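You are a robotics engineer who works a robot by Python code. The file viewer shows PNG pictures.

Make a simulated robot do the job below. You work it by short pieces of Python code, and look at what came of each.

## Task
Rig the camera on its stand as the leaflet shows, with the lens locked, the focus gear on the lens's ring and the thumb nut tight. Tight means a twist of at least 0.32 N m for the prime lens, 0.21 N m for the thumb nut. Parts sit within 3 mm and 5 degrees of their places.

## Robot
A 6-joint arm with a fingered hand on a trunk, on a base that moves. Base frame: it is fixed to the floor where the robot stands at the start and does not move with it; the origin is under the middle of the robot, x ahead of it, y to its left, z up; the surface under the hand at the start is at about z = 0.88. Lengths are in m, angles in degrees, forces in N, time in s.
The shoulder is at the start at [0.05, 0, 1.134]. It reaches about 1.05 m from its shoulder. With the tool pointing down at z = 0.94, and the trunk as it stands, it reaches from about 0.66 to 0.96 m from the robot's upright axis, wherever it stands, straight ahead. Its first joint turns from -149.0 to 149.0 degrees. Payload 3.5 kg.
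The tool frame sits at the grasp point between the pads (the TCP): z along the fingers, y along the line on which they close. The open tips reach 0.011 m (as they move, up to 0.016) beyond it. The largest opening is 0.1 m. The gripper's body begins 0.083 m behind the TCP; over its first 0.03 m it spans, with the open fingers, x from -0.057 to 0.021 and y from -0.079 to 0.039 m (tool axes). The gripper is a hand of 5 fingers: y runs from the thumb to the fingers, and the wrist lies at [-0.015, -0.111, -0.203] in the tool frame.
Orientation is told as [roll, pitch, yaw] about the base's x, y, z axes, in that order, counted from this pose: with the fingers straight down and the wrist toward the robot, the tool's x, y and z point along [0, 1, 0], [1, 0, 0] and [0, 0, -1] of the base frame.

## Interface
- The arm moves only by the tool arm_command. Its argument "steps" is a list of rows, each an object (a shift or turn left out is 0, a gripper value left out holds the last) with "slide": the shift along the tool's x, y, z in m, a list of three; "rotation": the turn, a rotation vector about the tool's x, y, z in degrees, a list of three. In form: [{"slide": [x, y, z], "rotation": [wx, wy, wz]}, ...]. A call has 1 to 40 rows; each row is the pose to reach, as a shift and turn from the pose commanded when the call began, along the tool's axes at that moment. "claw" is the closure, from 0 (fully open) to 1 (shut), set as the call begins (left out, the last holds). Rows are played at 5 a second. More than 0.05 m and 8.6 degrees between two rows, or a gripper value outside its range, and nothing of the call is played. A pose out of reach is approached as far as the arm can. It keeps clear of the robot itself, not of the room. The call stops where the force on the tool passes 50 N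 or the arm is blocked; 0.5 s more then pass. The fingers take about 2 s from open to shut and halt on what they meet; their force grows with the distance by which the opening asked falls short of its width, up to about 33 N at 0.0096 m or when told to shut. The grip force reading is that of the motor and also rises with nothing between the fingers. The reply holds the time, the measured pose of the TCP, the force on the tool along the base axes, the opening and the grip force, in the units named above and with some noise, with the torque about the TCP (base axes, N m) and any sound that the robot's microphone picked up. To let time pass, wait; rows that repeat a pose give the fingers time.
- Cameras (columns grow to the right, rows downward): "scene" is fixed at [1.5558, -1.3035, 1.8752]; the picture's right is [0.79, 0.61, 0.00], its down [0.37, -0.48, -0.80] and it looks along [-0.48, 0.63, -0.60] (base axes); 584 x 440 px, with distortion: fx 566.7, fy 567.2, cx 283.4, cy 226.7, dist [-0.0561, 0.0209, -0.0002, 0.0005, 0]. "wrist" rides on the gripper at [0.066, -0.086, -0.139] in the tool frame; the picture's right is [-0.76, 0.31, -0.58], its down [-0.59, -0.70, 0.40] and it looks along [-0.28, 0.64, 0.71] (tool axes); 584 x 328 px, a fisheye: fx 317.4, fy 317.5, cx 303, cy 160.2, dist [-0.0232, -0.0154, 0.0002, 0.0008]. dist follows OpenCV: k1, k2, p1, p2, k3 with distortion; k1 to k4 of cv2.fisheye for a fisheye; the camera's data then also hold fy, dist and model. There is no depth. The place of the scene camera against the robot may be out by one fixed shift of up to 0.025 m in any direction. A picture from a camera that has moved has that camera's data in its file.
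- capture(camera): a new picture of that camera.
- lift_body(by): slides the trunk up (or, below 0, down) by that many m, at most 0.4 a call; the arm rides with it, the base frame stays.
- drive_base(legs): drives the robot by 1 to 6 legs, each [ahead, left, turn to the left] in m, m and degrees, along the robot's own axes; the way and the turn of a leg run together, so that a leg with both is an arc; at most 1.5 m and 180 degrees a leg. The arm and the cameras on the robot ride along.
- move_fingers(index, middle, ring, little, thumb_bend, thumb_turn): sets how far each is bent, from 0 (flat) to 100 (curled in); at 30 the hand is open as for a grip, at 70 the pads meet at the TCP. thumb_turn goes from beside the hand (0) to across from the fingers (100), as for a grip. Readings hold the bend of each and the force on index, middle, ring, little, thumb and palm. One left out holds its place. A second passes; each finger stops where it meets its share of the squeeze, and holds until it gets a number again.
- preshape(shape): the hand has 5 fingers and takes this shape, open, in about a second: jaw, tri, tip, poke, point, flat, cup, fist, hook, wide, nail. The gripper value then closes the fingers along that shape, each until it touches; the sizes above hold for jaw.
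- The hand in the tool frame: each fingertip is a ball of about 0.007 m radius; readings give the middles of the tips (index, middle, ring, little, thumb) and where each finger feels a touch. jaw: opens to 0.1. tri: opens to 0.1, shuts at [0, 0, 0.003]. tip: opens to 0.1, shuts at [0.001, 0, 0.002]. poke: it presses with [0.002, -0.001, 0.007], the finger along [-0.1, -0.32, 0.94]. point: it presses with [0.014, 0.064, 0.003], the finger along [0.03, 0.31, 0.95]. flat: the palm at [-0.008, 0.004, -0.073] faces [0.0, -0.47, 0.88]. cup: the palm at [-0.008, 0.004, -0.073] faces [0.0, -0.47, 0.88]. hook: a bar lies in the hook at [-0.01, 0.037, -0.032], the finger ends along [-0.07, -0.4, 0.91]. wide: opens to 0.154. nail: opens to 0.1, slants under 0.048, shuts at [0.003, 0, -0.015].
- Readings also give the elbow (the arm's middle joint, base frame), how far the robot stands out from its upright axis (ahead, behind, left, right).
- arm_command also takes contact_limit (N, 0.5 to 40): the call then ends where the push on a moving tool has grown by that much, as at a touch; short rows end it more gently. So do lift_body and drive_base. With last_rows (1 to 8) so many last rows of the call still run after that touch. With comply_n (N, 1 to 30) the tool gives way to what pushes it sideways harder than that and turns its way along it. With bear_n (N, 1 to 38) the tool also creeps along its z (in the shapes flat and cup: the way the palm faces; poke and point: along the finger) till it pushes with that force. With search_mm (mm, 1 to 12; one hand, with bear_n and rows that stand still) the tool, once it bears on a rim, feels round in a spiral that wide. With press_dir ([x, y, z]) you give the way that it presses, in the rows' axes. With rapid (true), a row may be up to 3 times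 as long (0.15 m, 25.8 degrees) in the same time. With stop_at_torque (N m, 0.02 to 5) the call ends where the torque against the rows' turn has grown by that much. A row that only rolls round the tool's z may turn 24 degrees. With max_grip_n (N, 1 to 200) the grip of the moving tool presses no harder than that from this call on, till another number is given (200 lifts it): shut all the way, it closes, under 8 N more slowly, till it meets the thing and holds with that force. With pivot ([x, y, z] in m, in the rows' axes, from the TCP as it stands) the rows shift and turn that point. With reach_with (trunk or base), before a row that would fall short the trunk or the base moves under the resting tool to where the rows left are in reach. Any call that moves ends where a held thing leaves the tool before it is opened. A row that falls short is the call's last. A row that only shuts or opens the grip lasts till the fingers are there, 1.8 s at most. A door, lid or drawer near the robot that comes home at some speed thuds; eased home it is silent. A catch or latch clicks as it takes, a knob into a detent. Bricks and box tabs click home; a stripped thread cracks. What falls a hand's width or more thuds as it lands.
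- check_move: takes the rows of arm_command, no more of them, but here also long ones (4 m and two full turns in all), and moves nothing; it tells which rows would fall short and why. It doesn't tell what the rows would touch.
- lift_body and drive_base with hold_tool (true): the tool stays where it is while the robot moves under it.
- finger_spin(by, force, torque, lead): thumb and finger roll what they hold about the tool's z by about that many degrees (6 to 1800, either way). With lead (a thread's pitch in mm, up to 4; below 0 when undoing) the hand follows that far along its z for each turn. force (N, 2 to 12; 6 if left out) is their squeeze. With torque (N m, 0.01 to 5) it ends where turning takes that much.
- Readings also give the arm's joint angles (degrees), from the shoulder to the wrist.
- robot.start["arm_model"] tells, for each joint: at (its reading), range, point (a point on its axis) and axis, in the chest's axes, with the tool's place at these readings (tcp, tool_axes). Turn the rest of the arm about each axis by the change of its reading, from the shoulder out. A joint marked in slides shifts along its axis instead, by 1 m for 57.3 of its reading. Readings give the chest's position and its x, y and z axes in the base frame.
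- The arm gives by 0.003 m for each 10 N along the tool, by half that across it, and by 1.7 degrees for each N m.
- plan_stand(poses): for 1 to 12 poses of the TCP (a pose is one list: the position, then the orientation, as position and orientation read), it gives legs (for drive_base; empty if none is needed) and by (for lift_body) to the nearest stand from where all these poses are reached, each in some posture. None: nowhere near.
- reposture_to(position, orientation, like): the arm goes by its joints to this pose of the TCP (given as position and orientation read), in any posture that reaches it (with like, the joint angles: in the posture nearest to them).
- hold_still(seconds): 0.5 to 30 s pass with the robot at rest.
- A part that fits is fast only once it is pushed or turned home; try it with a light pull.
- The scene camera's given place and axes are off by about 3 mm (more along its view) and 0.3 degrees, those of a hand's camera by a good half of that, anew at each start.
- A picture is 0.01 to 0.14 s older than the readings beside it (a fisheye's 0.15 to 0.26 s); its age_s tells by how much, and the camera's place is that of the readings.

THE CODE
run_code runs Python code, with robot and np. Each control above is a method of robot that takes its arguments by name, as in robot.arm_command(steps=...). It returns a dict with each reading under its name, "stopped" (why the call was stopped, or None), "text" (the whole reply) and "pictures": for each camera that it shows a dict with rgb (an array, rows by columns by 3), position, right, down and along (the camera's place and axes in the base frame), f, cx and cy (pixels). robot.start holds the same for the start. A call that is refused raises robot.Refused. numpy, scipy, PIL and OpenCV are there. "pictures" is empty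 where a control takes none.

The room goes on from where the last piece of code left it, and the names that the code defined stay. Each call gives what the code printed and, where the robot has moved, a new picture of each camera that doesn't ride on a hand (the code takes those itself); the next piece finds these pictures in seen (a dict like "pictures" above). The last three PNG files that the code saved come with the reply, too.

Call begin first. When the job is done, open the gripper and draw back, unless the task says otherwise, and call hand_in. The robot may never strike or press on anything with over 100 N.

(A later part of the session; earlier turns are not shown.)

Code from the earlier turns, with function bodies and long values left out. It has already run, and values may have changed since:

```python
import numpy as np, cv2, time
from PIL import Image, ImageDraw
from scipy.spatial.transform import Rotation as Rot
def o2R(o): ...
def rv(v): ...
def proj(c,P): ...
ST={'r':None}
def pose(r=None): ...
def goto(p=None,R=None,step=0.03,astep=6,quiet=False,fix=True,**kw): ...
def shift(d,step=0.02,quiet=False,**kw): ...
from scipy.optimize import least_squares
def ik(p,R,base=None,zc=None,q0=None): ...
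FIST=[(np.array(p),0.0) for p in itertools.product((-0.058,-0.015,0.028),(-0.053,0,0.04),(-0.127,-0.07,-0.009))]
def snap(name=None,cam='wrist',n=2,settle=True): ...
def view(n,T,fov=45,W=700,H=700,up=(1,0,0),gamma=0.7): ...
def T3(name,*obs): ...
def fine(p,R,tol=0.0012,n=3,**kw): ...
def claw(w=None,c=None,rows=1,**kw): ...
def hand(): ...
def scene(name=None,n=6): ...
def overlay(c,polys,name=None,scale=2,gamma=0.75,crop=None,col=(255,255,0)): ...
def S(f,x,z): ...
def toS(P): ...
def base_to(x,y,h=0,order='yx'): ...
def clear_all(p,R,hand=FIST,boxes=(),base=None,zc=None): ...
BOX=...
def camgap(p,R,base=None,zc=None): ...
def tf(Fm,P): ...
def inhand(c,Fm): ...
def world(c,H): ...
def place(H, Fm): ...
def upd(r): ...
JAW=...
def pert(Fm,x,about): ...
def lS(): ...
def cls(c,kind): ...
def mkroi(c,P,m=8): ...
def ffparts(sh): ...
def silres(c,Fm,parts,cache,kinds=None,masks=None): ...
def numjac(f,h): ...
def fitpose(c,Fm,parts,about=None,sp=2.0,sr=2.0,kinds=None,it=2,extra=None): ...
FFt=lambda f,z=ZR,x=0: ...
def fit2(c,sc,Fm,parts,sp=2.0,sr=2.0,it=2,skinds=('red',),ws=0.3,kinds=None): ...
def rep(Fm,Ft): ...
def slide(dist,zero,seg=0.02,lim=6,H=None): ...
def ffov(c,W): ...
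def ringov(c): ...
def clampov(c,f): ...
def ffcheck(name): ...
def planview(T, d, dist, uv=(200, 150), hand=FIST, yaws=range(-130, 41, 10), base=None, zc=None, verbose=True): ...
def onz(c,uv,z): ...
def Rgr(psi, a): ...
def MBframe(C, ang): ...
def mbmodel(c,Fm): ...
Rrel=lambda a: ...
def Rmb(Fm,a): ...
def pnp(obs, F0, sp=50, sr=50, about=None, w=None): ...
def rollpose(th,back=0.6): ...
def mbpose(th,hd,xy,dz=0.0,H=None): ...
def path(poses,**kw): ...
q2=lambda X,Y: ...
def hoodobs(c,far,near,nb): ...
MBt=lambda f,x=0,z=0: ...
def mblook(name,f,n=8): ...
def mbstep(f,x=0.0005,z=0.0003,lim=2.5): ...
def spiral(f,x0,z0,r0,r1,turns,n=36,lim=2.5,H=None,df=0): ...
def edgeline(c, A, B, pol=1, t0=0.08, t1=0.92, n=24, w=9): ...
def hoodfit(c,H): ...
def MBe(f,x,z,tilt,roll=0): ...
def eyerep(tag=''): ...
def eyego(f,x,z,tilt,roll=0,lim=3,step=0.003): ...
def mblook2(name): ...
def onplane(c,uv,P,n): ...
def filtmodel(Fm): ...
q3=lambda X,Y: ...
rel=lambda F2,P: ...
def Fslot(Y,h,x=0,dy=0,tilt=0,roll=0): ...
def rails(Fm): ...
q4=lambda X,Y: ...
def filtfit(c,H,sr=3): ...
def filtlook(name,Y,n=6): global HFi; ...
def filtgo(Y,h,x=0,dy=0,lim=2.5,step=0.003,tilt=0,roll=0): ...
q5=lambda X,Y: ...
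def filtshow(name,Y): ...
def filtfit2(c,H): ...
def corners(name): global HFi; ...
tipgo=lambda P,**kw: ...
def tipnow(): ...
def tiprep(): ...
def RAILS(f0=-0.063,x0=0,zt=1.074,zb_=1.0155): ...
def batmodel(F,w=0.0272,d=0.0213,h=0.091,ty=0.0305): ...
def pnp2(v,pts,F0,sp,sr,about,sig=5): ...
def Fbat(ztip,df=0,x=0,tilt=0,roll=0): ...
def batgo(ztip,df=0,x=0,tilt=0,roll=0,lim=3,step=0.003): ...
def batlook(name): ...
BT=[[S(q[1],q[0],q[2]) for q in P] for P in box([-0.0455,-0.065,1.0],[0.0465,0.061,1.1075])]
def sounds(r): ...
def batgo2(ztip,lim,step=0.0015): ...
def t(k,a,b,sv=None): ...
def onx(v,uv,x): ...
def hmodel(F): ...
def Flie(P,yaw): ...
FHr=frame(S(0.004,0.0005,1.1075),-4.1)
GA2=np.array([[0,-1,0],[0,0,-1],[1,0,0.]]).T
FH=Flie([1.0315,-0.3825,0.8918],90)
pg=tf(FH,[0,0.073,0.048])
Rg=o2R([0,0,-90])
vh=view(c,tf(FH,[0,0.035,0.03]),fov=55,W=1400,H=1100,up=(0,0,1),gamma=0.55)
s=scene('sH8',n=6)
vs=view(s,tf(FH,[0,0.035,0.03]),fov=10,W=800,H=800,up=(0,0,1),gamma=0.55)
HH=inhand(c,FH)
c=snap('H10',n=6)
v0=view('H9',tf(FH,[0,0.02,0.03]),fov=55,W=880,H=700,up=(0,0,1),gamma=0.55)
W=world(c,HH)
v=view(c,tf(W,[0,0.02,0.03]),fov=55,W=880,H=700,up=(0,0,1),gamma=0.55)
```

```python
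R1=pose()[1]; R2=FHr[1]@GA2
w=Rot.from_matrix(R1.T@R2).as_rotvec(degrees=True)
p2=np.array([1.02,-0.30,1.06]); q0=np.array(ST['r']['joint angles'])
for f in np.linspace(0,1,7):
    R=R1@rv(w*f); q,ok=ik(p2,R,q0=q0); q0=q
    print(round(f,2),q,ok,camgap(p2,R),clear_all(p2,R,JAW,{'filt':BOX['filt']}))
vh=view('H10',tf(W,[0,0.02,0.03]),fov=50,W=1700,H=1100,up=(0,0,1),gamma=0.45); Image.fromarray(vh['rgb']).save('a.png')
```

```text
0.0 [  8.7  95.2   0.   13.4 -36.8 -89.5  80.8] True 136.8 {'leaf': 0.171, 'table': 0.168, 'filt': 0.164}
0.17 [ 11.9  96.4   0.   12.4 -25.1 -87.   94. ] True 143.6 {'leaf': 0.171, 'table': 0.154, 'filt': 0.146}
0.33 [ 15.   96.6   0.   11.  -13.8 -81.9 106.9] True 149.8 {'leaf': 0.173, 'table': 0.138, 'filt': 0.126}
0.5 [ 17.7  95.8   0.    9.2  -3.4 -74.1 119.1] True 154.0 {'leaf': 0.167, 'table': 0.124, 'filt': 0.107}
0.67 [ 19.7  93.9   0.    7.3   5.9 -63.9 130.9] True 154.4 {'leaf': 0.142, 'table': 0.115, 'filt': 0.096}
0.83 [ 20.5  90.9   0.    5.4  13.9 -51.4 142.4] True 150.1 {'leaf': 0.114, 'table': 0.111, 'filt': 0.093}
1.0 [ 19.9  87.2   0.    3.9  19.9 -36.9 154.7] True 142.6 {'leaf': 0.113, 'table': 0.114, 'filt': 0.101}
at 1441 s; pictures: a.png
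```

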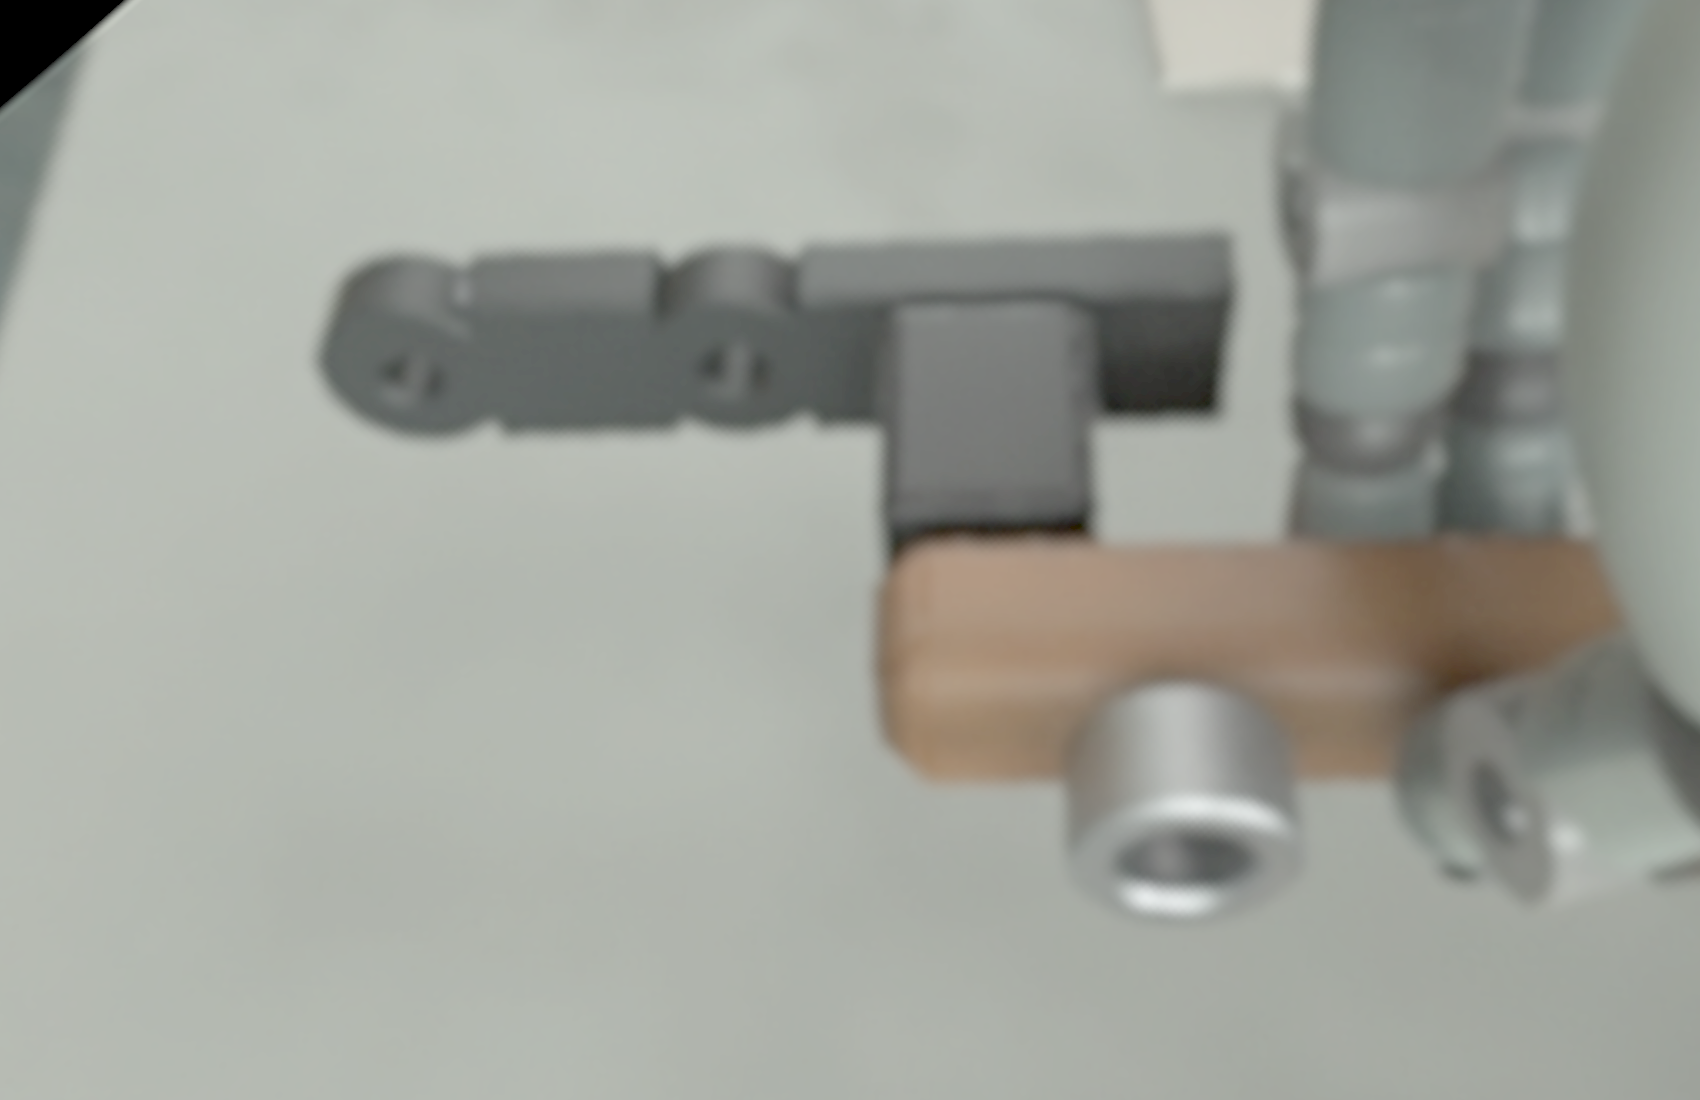

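```python
goto([1.02,-0.30,1.02],R1,step=0.015)
goto([1.02,-0.30,1.04],R2,astep=4)
hand(); print(ST['r']['joint angles'])
c=snap('H11',n=6); W=world(c,HH)
vh=view(c,tf(W,[0,0.02,0.03]),fov=50,W=1700,H=1100,up=W[1][:,2],gamma=0.45); Image.fromarray(vh['rgb']).save('a.png')
s=scene('sH11',n=6); vs=view(s,tf(W,[0,0.035,0.03]),fov=10,W=800,H=800,up=(0,0,1),gamma=0.55); overlay(vs,hmodel(W),'b.png',scale=1,gamma=1);
```

```text
t 1442.8 p [1.0203, -0.2996, 1.019] o [0.1, -0.1, -90.1] F [0.3, -0.1, -1.8] T [0.01, 0.03, -0.01] w 0.0114 ff 28.0 
t 1449.5 p [1.0196, -0.3023, 1.0398] o [-22.4, 89.7, 153.7] F [-0.9, 0.5, -1.3] T [0.04, 0.05, -0.01] w 0.0098 ff 27.6 
bend [65.0, 67.0, 70.0, 70.0, 64.0, 100.0] ff [16.8, 7.1, 2.5, 0.0, 25.0, 0.1] tips [[0.0059, 0.0129, 0.0029], [-0.0112, 0.0107, 0.0025], [-0.0288, 0.0087, -0.0024], [-0.0422, 0.0087, -0.0114], [-0.0005, -0.0171, 0.0029]] {'touch': [[0.0061, 0.0098, 0.0032], [-0.011, 0.0062, 0.0027], [-0.0267, 0.0043, -0.0022], None, [-0.0013, -0.0124, 0.0027]]}
[20.2, 85.3, 0.0, 4.1, 22.0, -35.6, 152.2]
at 1450 s; pictures: scene, a.png, b.png
```

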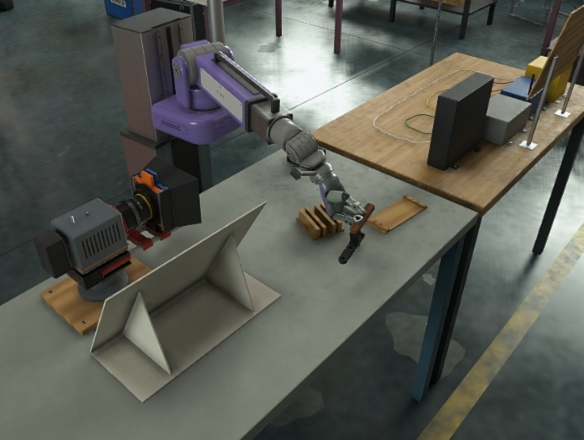

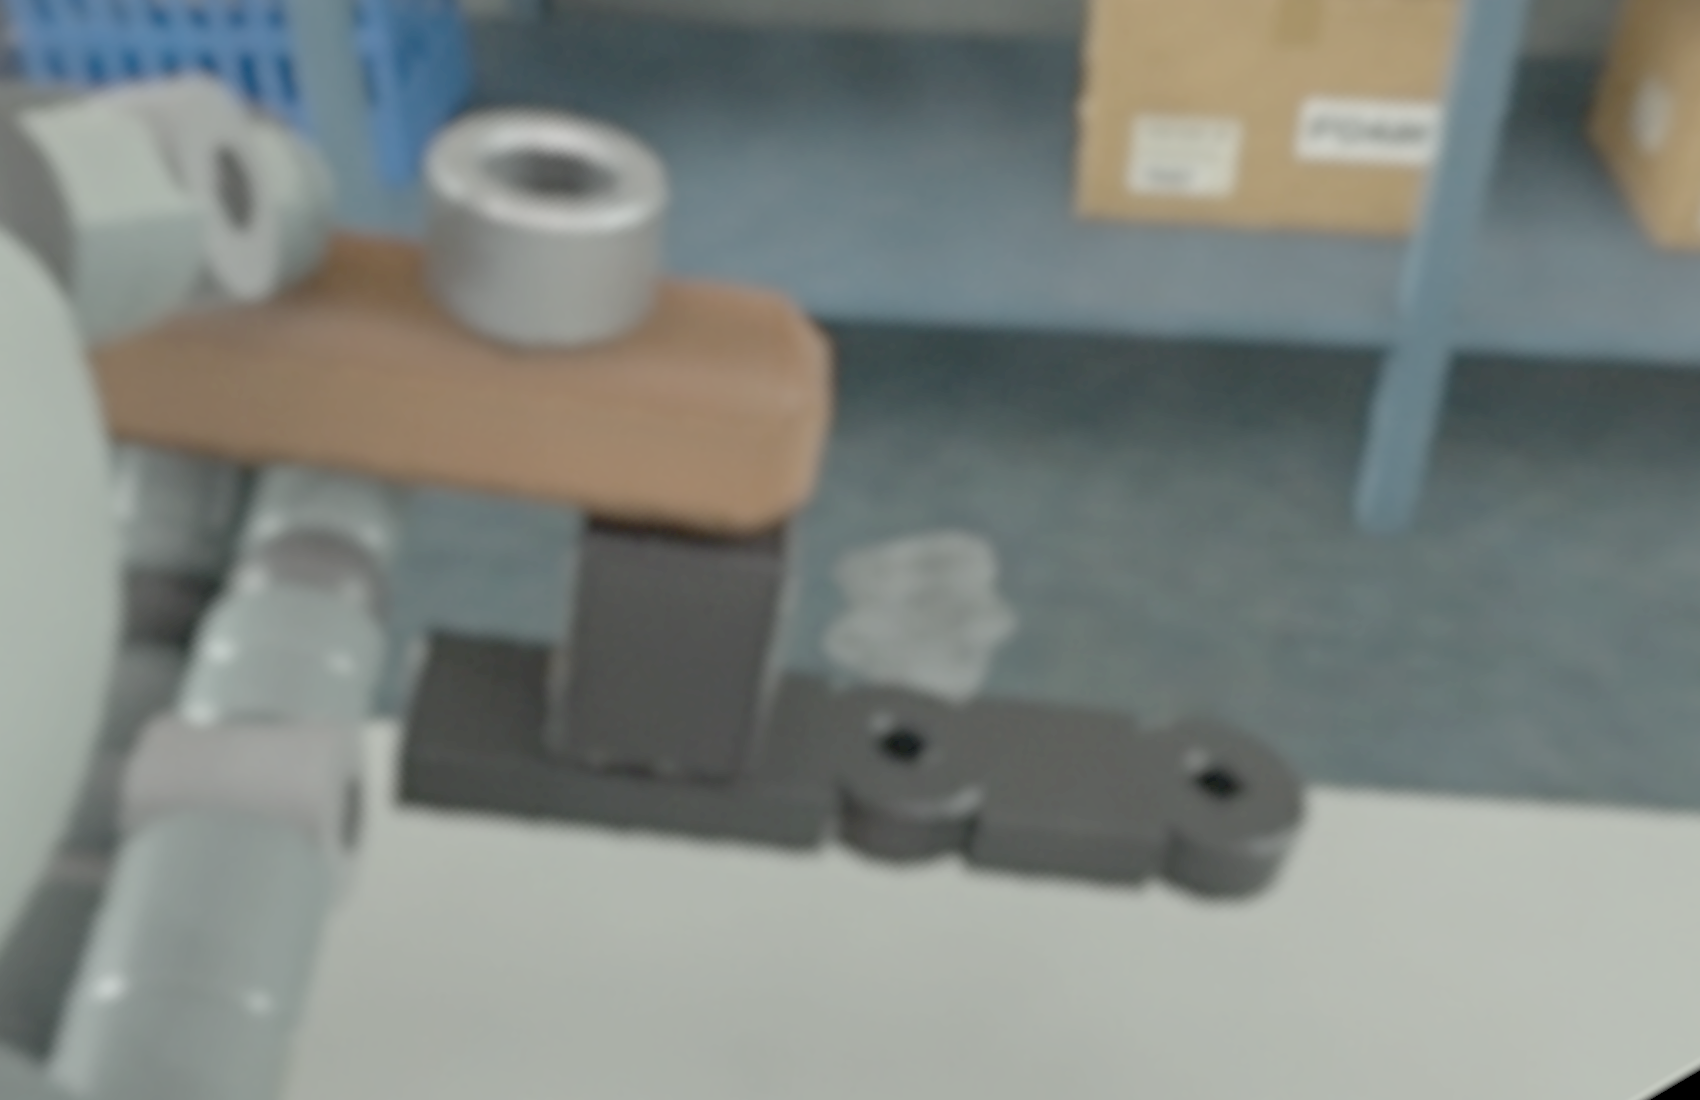

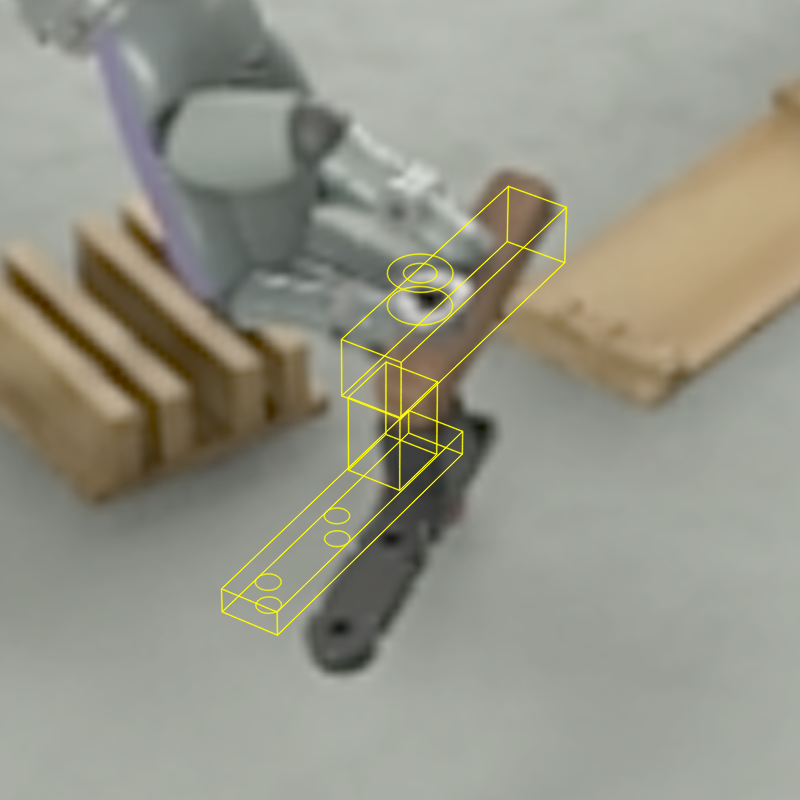

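```python
def pnp3(obs,F0,sp,sr,about):
    sp=np.broadcast_to(sp,3); sr=np.broadcast_to(sr,3)
    def f(x):
        Fx=pert(F0,x,about); return np.r_[np.concatenate([(proj(v,tf(Fx,[P]))[0]-np.array(uv))/sg for v,uv,P,sg in obs]),x[:3]/sp,x[3:]/sr]
    s=least_squares(f,np.zeros(6),jac=numjac(f,np.full(6,0.05))); print('pnp',s.x.round(2),'res/sig',(s.fun[:-6]).round(1)); return pert(F0,s.x,about)
HS=np.array([0,-0.037,0.0088]); HP=np.array([0,0,0.0088]); HK=np.array([0,0.046,0.0705])
obs=[(vh,(1213,775),HS,4),(vh,(899,738),HP,4),(vh,(547,170),HK,4),(vh,(405,755),[-0.0098,0.0555,0.0088],6),(vh,(400,803),[-0.0098,0.0555,0],5),(vh,(428,632),[0.0098,0.0555,0.0088],5),
     (vs,(340,627),HS,10),(vs,(392,540),HP,10),(vs,(425,298),HK,10)]
W1=pnp3(obs,W,4,20,c['tcp'][0])
print(Rot.from_matrix(FHr[1].T@W1[1]).as_rotvec(degrees=True))
overlay(vh,hmodel(W1),'a.png',scale=1,gamma=1); overlay(vs,hmodel(W1),'b.png',scale=1,gamma=1);
HH1=inhand(c,W1); print(HH1, tf(HH1,[0,0.073,0.048]))
```

```text
pnp [ 4.2   4.92 -0.95 10.7   1.74  8.14] res/sig [ 0.8 -0.7  1.9  0.2  0.7  1.2 -1.4 -1.7 -1.5  0.7 -1.2 -0.1  0.5 -0.   0.4 -0.1  2.3 -0.3]
[10.4983  2.6136  8.7217]
(array([0.0564, 0.0607, 0.0152]), array([[-0.1479, -0.9729,  0.1774],
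       [ 0.0249, -0.183 , -0.9828],
       [ 0.9887, -0.141 ,  0.0513]])) [-0.0061  0.0002  0.0074]
at 1450 s; pictures: a.png, b.png
```

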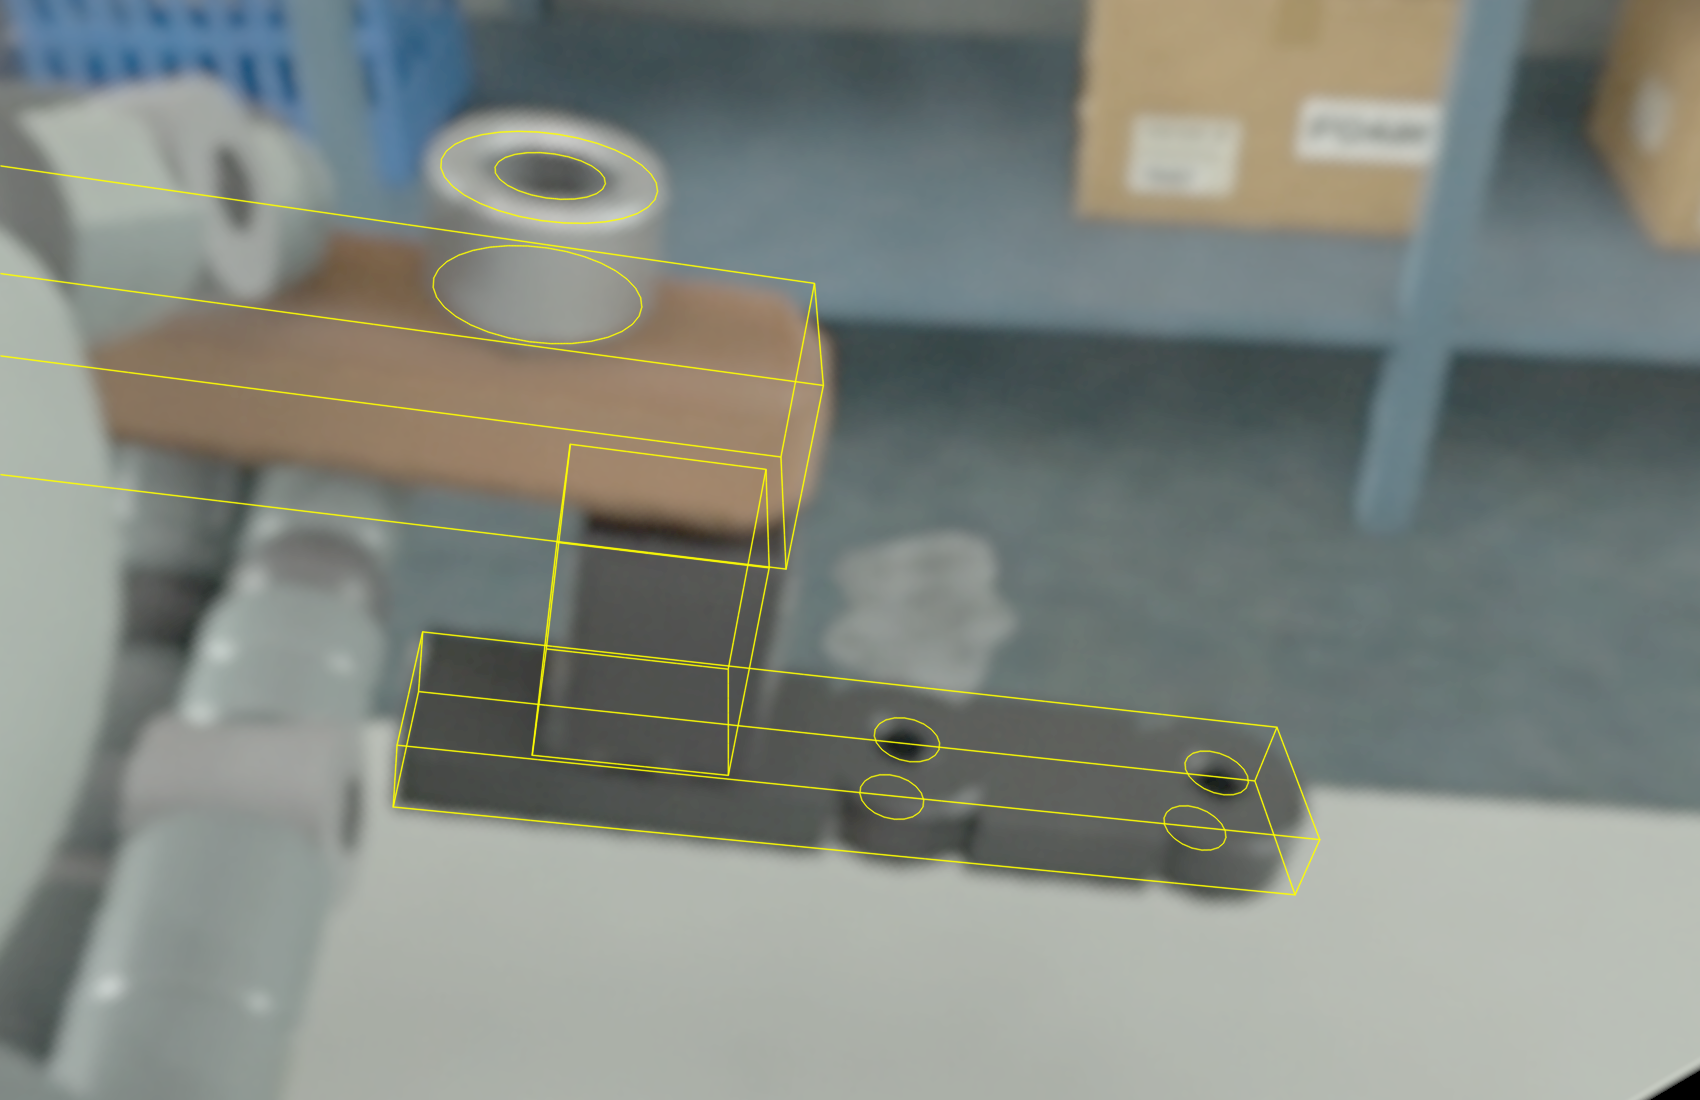

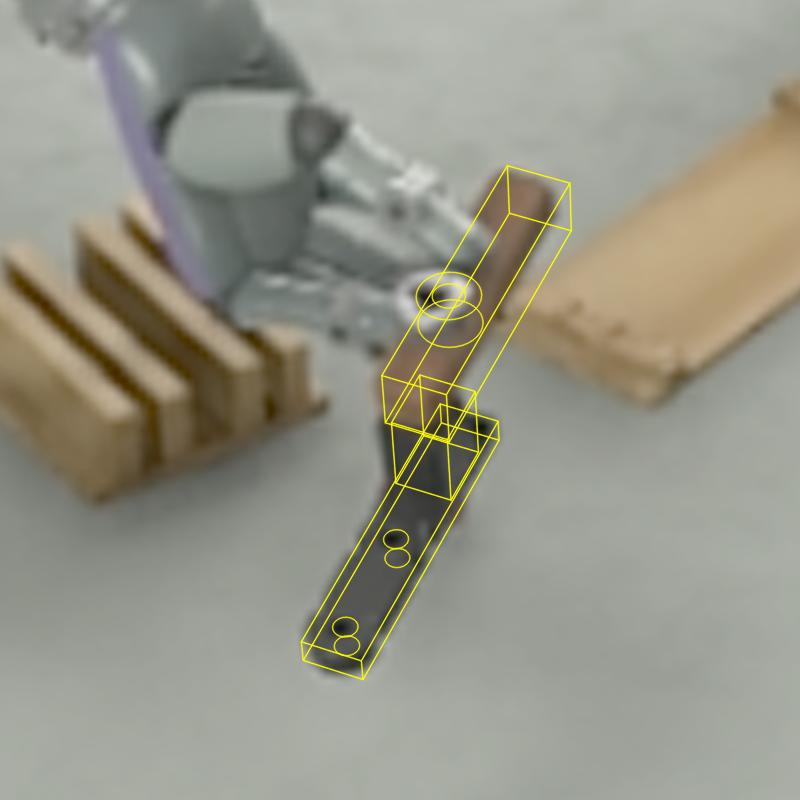

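```python
HH=HH1
pp,RR=place(HH,FHr); print(pp,toS(pp))
for b in ([-0.24,-0.35,0],[-0.24,-0.42,0],[-0.24,-0.5,0],[-0.24,-0.58,0]):
    for dz in (0,0.08):
        print(b,dz,ik(pp+[0,0,dz],RR,base=b,zc=1.2,q0=np.array([20,90,0,5,20,-40,155.])),camgap(pp,RR,b,1.2),clear_all(pp+[0,0,dz],RR,JAW,{k:BOX[k] for k in ('matte','ffr')},b,1.2))
print(ik([1.0,-0.3,1.25],RR,q0=np.array([20,90,0,5,20,-40,155.])))
```

```text
[ 0.5635 -0.6876  1.1564] [ 0.0721 -0.0077  1.1564]
[-0.24, -0.35, 0] 0 (array([ 24.8,  94.9,   0. ,   7.9,   6.9, -38.6, 159.3]), True) 139.7 {'leaf': 0.23, 'table': 0.206, 'matte': 0.021, 'ffr': 0.027}
[-0.24, -0.35, 0] 0.08 (array([ 24.8, 102.1,   0. ,   8.6,   6. , -45.8, 160.6]), True) 139.7 {'leaf': 0.268, 'table': 0.286, 'matte': 0.046, 'ffr': 0.107}
[-0.24, -0.42, 0] 0 (array([ 18.6,  95.1,   0. ,   6.4,  -1.4, -38.5, 169.2]), True) 133.6 {'leaf': 0.23, 'table': 0.206, 'matte': 0.021, 'ffr': 0.027}
[-0.24, -0.42, 0] 0.08 (array([ 18.6, 102.6,   0. ,   7.1,  -1.2, -46.1, 169. ]), True) 133.6 {'leaf': 0.268, 'table': 0.286, 'matte': 0.046, 'ffr': 0.107}
[-0.24, -0.5, 0] 0 (array([ 11. ,  95.2,   0. ,   5.2, -11.4, -39.5, 181.3]), False) 126.0 {'leaf': 0.23, 'table': 0.206, 'matte': 0.021, 'ffr': 0.027}
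[-0.24, -0.5, 0] 0.08 (array([ 11. , 103.1,   0. ,   6. ,  -9.9, -47.2, 179.2]), False) 126.0 {'leaf': 0.268, 'table': 0.286, 'matte': 0.046, 'ffr': 0.107}
[-0.24, -0.58, 0] 0 (array([  2.9,  95.3,   0. ,   4.7, -21.1, -41.8, 193.1]), False) 118.0 {'leaf': 0.23, 'table': 0.206, 'matte': 0.021, 'ffr': 0.027}
[-0.24, -0.58, 0] 0.08 (array([  2.9, 103.3,   0. ,   5.4, -18.5, -49.3, 189.3]), False) 118.0 {'leaf': 0.268, 'table': 0.286, 'matte': 0.046, 'ffr': 0.107}
(array([ 15.3, 105.9,   0. ,   3.5,  -5.7, -49.6, 174.2]), False)
at 1450 s; pictures: none, as the robot has not moved
```

```python
goto([1.02,-0.31,1.25],pose()[1],step=0.02)
base_to(-0.24,-0.09,0.9,'xy')
base_to(-0.24,-0.33,0,'yx')
ZT=1.1075; FST=-0.033
def Fhan(h,df=0,x=0,yaw=0,pitch=0,roll=0):
    R=rv([0,0,-4.1+yaw])@rv([pitch,0,0])@rv([0,roll,0]); return (S(FST+df,0.0005+x,ZT+h)-R@np.array([0,-0.037,0]),R)
pp,RR=place(HH,Fhan(0.06))
goto([pp[0],pp[1],1.25],pose()[1],step=0.02); goto(pp,RR,step=0.01,astep=3); hand(); print(ST['r']['joint angles'])
def hanlook(name,T=None):
    c=snap(name,n=6); s=scene('s'+name,n=8); W=world(c,HH); T=tf(W,[0,0.005,0.012]) if T is None else T
    v=view(c,T,fov=48,W=1700,H=1200,up=(0,0,1),gamma=0.5); w=view(s,T,fov=7,W=1100,H=1100,up=(0,0,1),gamma=0.5)
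    Image.fromarray(v['rgb']).save('a.png'); Image.fromarray(w['rgb']).save('b.png'); return c,v,w,W
c,vh,vs,W=hanlook('H12')
```

```text
t 1452.7 p [1.0188, -0.3094, 1.2516] o [-8.9, 89.6, 167.4] F [0.8, 0.2, -1.3] T [0.04, -0.04, 0.02] w 0.0035 ff 27.9 
t 1456.0 p [0.5355, -0.3122, 1.2498] o [-12.0, 89.7, 163.6] F [-0.8, -0.3, -1.1] T [0.03, -0.01, 0.01] w 0.0096 ff 27.9 
base [-0.2314, -0.0845, -0.3]
t 1458.0 p [0.526, -0.5552, 1.2502] o [-15.0, 89.8, 160.5] F [-0.4, -0.2, -2.1] T [0.05, 0.0, -0.01] w 0.0096 ff 28.5 
base [-0.2391, -0.3301, -0.3]
t 1460.0 p [0.567, -0.6893, 1.2482] o [-10.8, 89.6, 164.9] F [0.1, -0.7, -1.4] T [0.05, -0.01, 0.03] w 0.01 ff 28.0 
t 1461.4 p [0.5619, -0.6876, 1.2171] o [106.9, 79.4, -85.8] F [0.2, 0.1, -1.6] T [-0.01, -0.02, 0.03] w 0.01 ff 28.0 
bend [65.0, 68.0, 70.0, 70.0, 63.0, 100.0] ff [18.8, 6.2, 1.9, 0.0, 25.7, 0.0] tips [[0.0048, 0.0127, 0.0041], [-0.012, 0.0109, 0.0033], [-0.0269, 0.0091, -0.0016], [-0.0419, 0.0089, -0.012], [-0.0003, -0.0173, 0.0029]] {'touch': [[0.0056, 0.009, 0.0026], [-0.0111, 0.0059, 0.0037], [-0.026, 0.0032, -0.0026], None, [-0.0001, -0.0126, 0.0021]]}
[26.8, 100.6, 0.0, 8.7, 8.6, -44.3, 157.7]
at 1462 s; pictures: scene, a.png, b.png
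```

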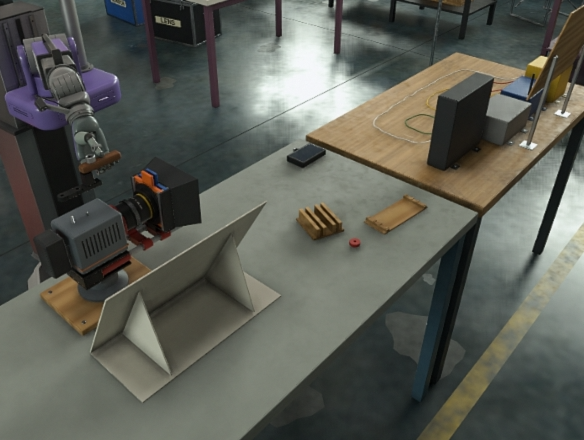

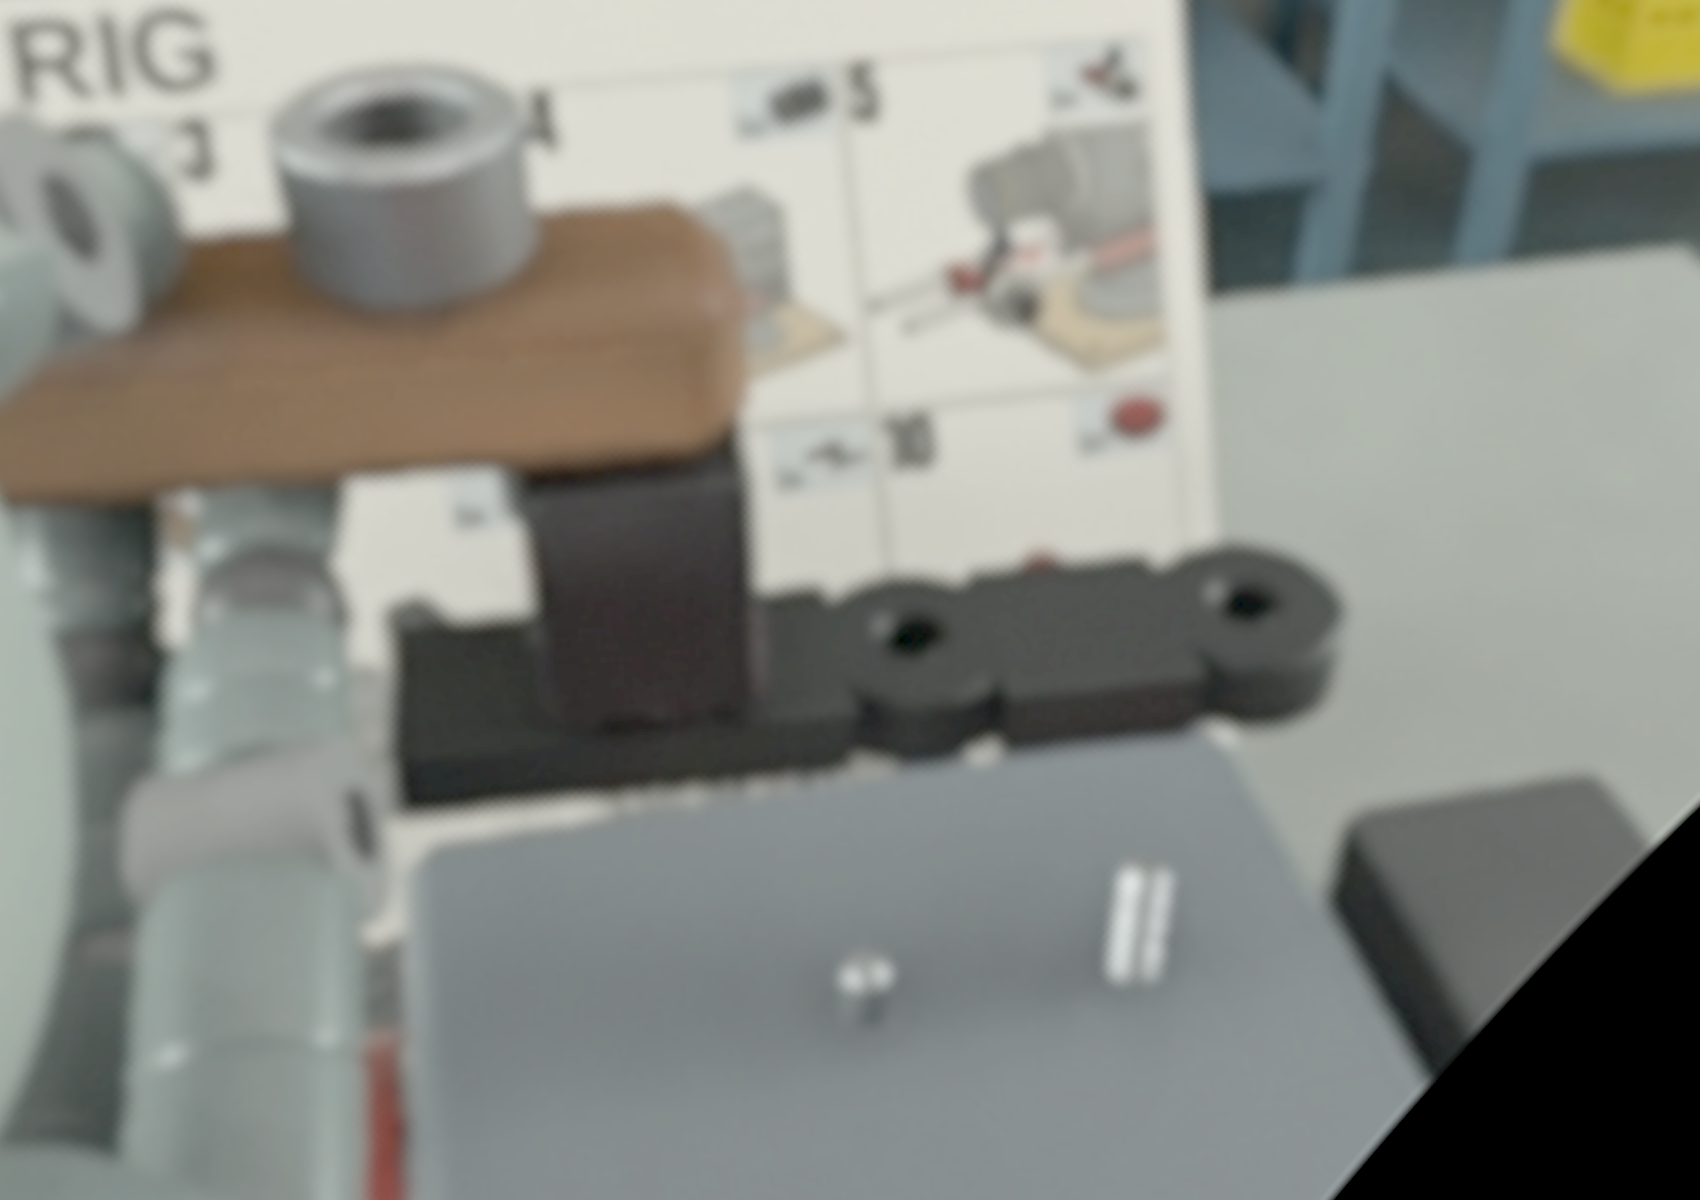

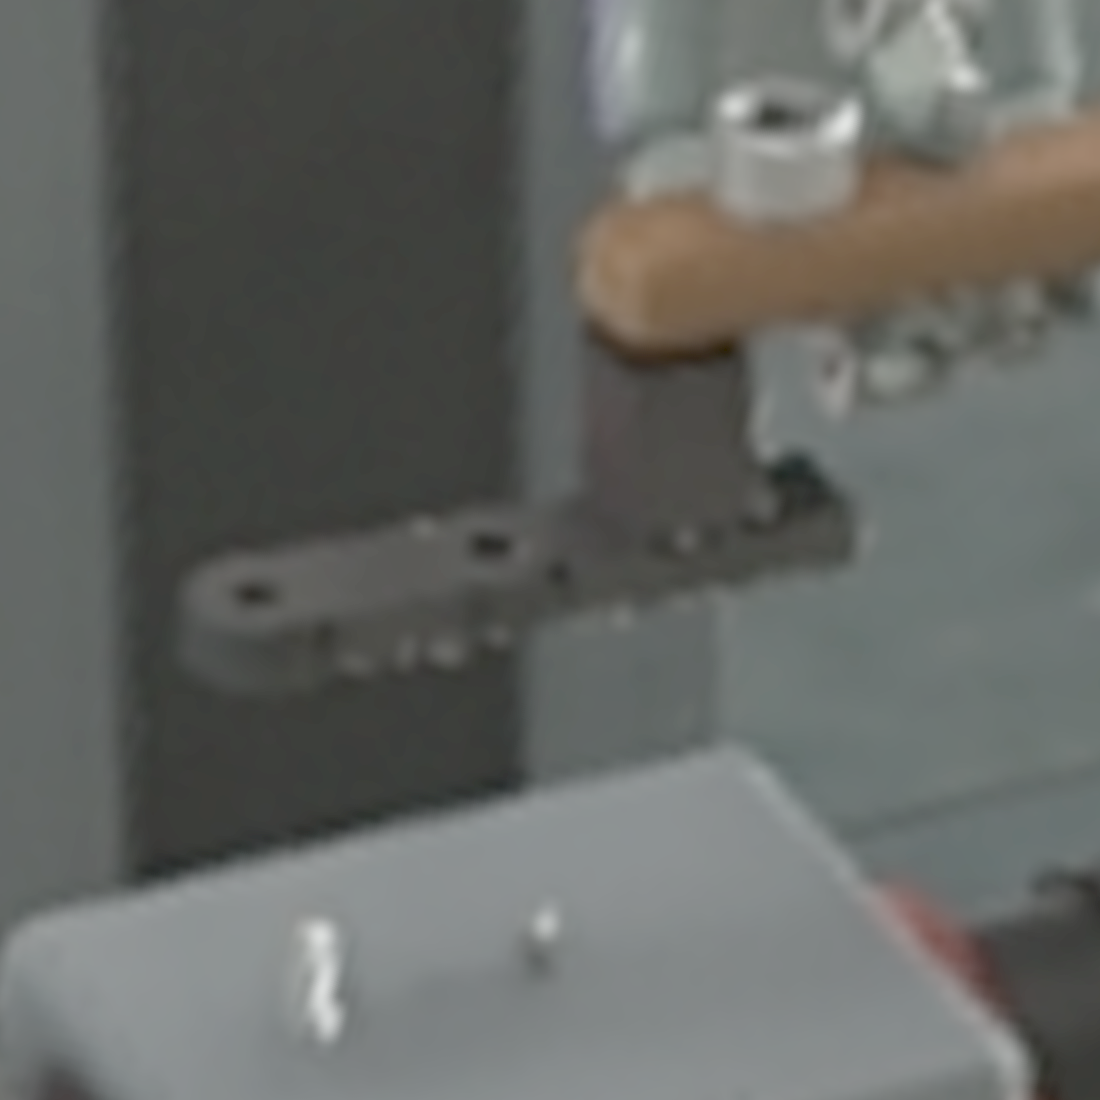

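```python
Q={}
for k,a,b in (('hs',(1243,598),(254,593)),('hp',(910,629),(490,545)),('sock',(398,122),(787,112)),('studtop',(1148,865),(315,920)),('studbot',(1133,977),(322,1035)),('pintop',(867,962),(540,915)),('pinbot',(866,1012),(540,962)),('pfn',(397,632),(858,512)),):
    Q[k]=T3(k,(vh,a),(vs,b)); print('     ',toS(Q[k]).round(4))
for k,P in (('hs',HS),('hp',HP),('sock',HK)): print(k,'model',toS(tf(W,P)).round(4))
print(np.linalg.norm(Q['hs']-Q['hp']), np.linalg.norm(Q['sock']-Q['hp']), np.linalg.norm(HK-HP))
overlay(vh,hmodel(W)+[[S(FST,0.0005,1.127),S(FST,0.0005,ZT)],[S(FST+0.037,0.0005,1.116),S(FST+0.037,0.0005,ZT)]]+BT,'a.png',scale=1,gamma=1); overlay(vs,hmodel(W)+[[S(FST,0.0005,1.127),S(FST,0.0005,ZT)],[S(FST+0.037,0.0005,1.116),S(FST+0.037,0.0005,ZT)]]+BT,'b.png',scale=1,gamma=1);
```

```text
hs [ 0.5543 -0.7939  1.1794] [[7.5, 0.6], [5.5, 0.3]]
      [-0.0345 -0.0094  1.1794]
hp [ 0.5592 -0.7574  1.1797] [[7.3, 1.3], [5.3, -0.8]]
      [ 0.0022 -0.0071  1.1797]
sock [ 0.5635 -0.7118  1.2414] [[-6.6, -2.8], [-3.4, 1.9]]
      [ 0.048  -0.0061  1.2414]
studtop [ 0.5651 -0.7916  1.128 ] [[-2.5, -0.3], [-2.2, -0.0]]
      [-0.0315  0.0012  1.128 ]
studbot [ 0.5646 -0.7909  1.107 ] [[-5.4, -0.8], [-4.9, -0.0]]
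      [-0.0309  0.0007  1.107 ]
pintop [ 0.5676 -0.7547  1.1186] [[-0.6, -0.1], [-0.5, 0.1]]
      [0.0055 0.0012 1.1186]
pinbot [ 0.5669 -0.7544  1.1096] [[-0.9, -0.2], [-0.8, 0.1]]
      [0.0058 0.0004 1.1096]
pfn [ 0.5757 -0.7048  1.1787] [[3.5, 1.1], [2.4, -1.1]]
      [0.0558 0.0056 1.1787]
hs model [-0.0337 -0.0014  1.1771]
hp model [ 0.0033 -0.0012  1.1772]
sock model [ 0.0491 -0.0011  1.239 ]
0.0368072898273568 0.0768656256513753 0.07696031444842204
at 1462 s; pictures: a.png, b.png
```

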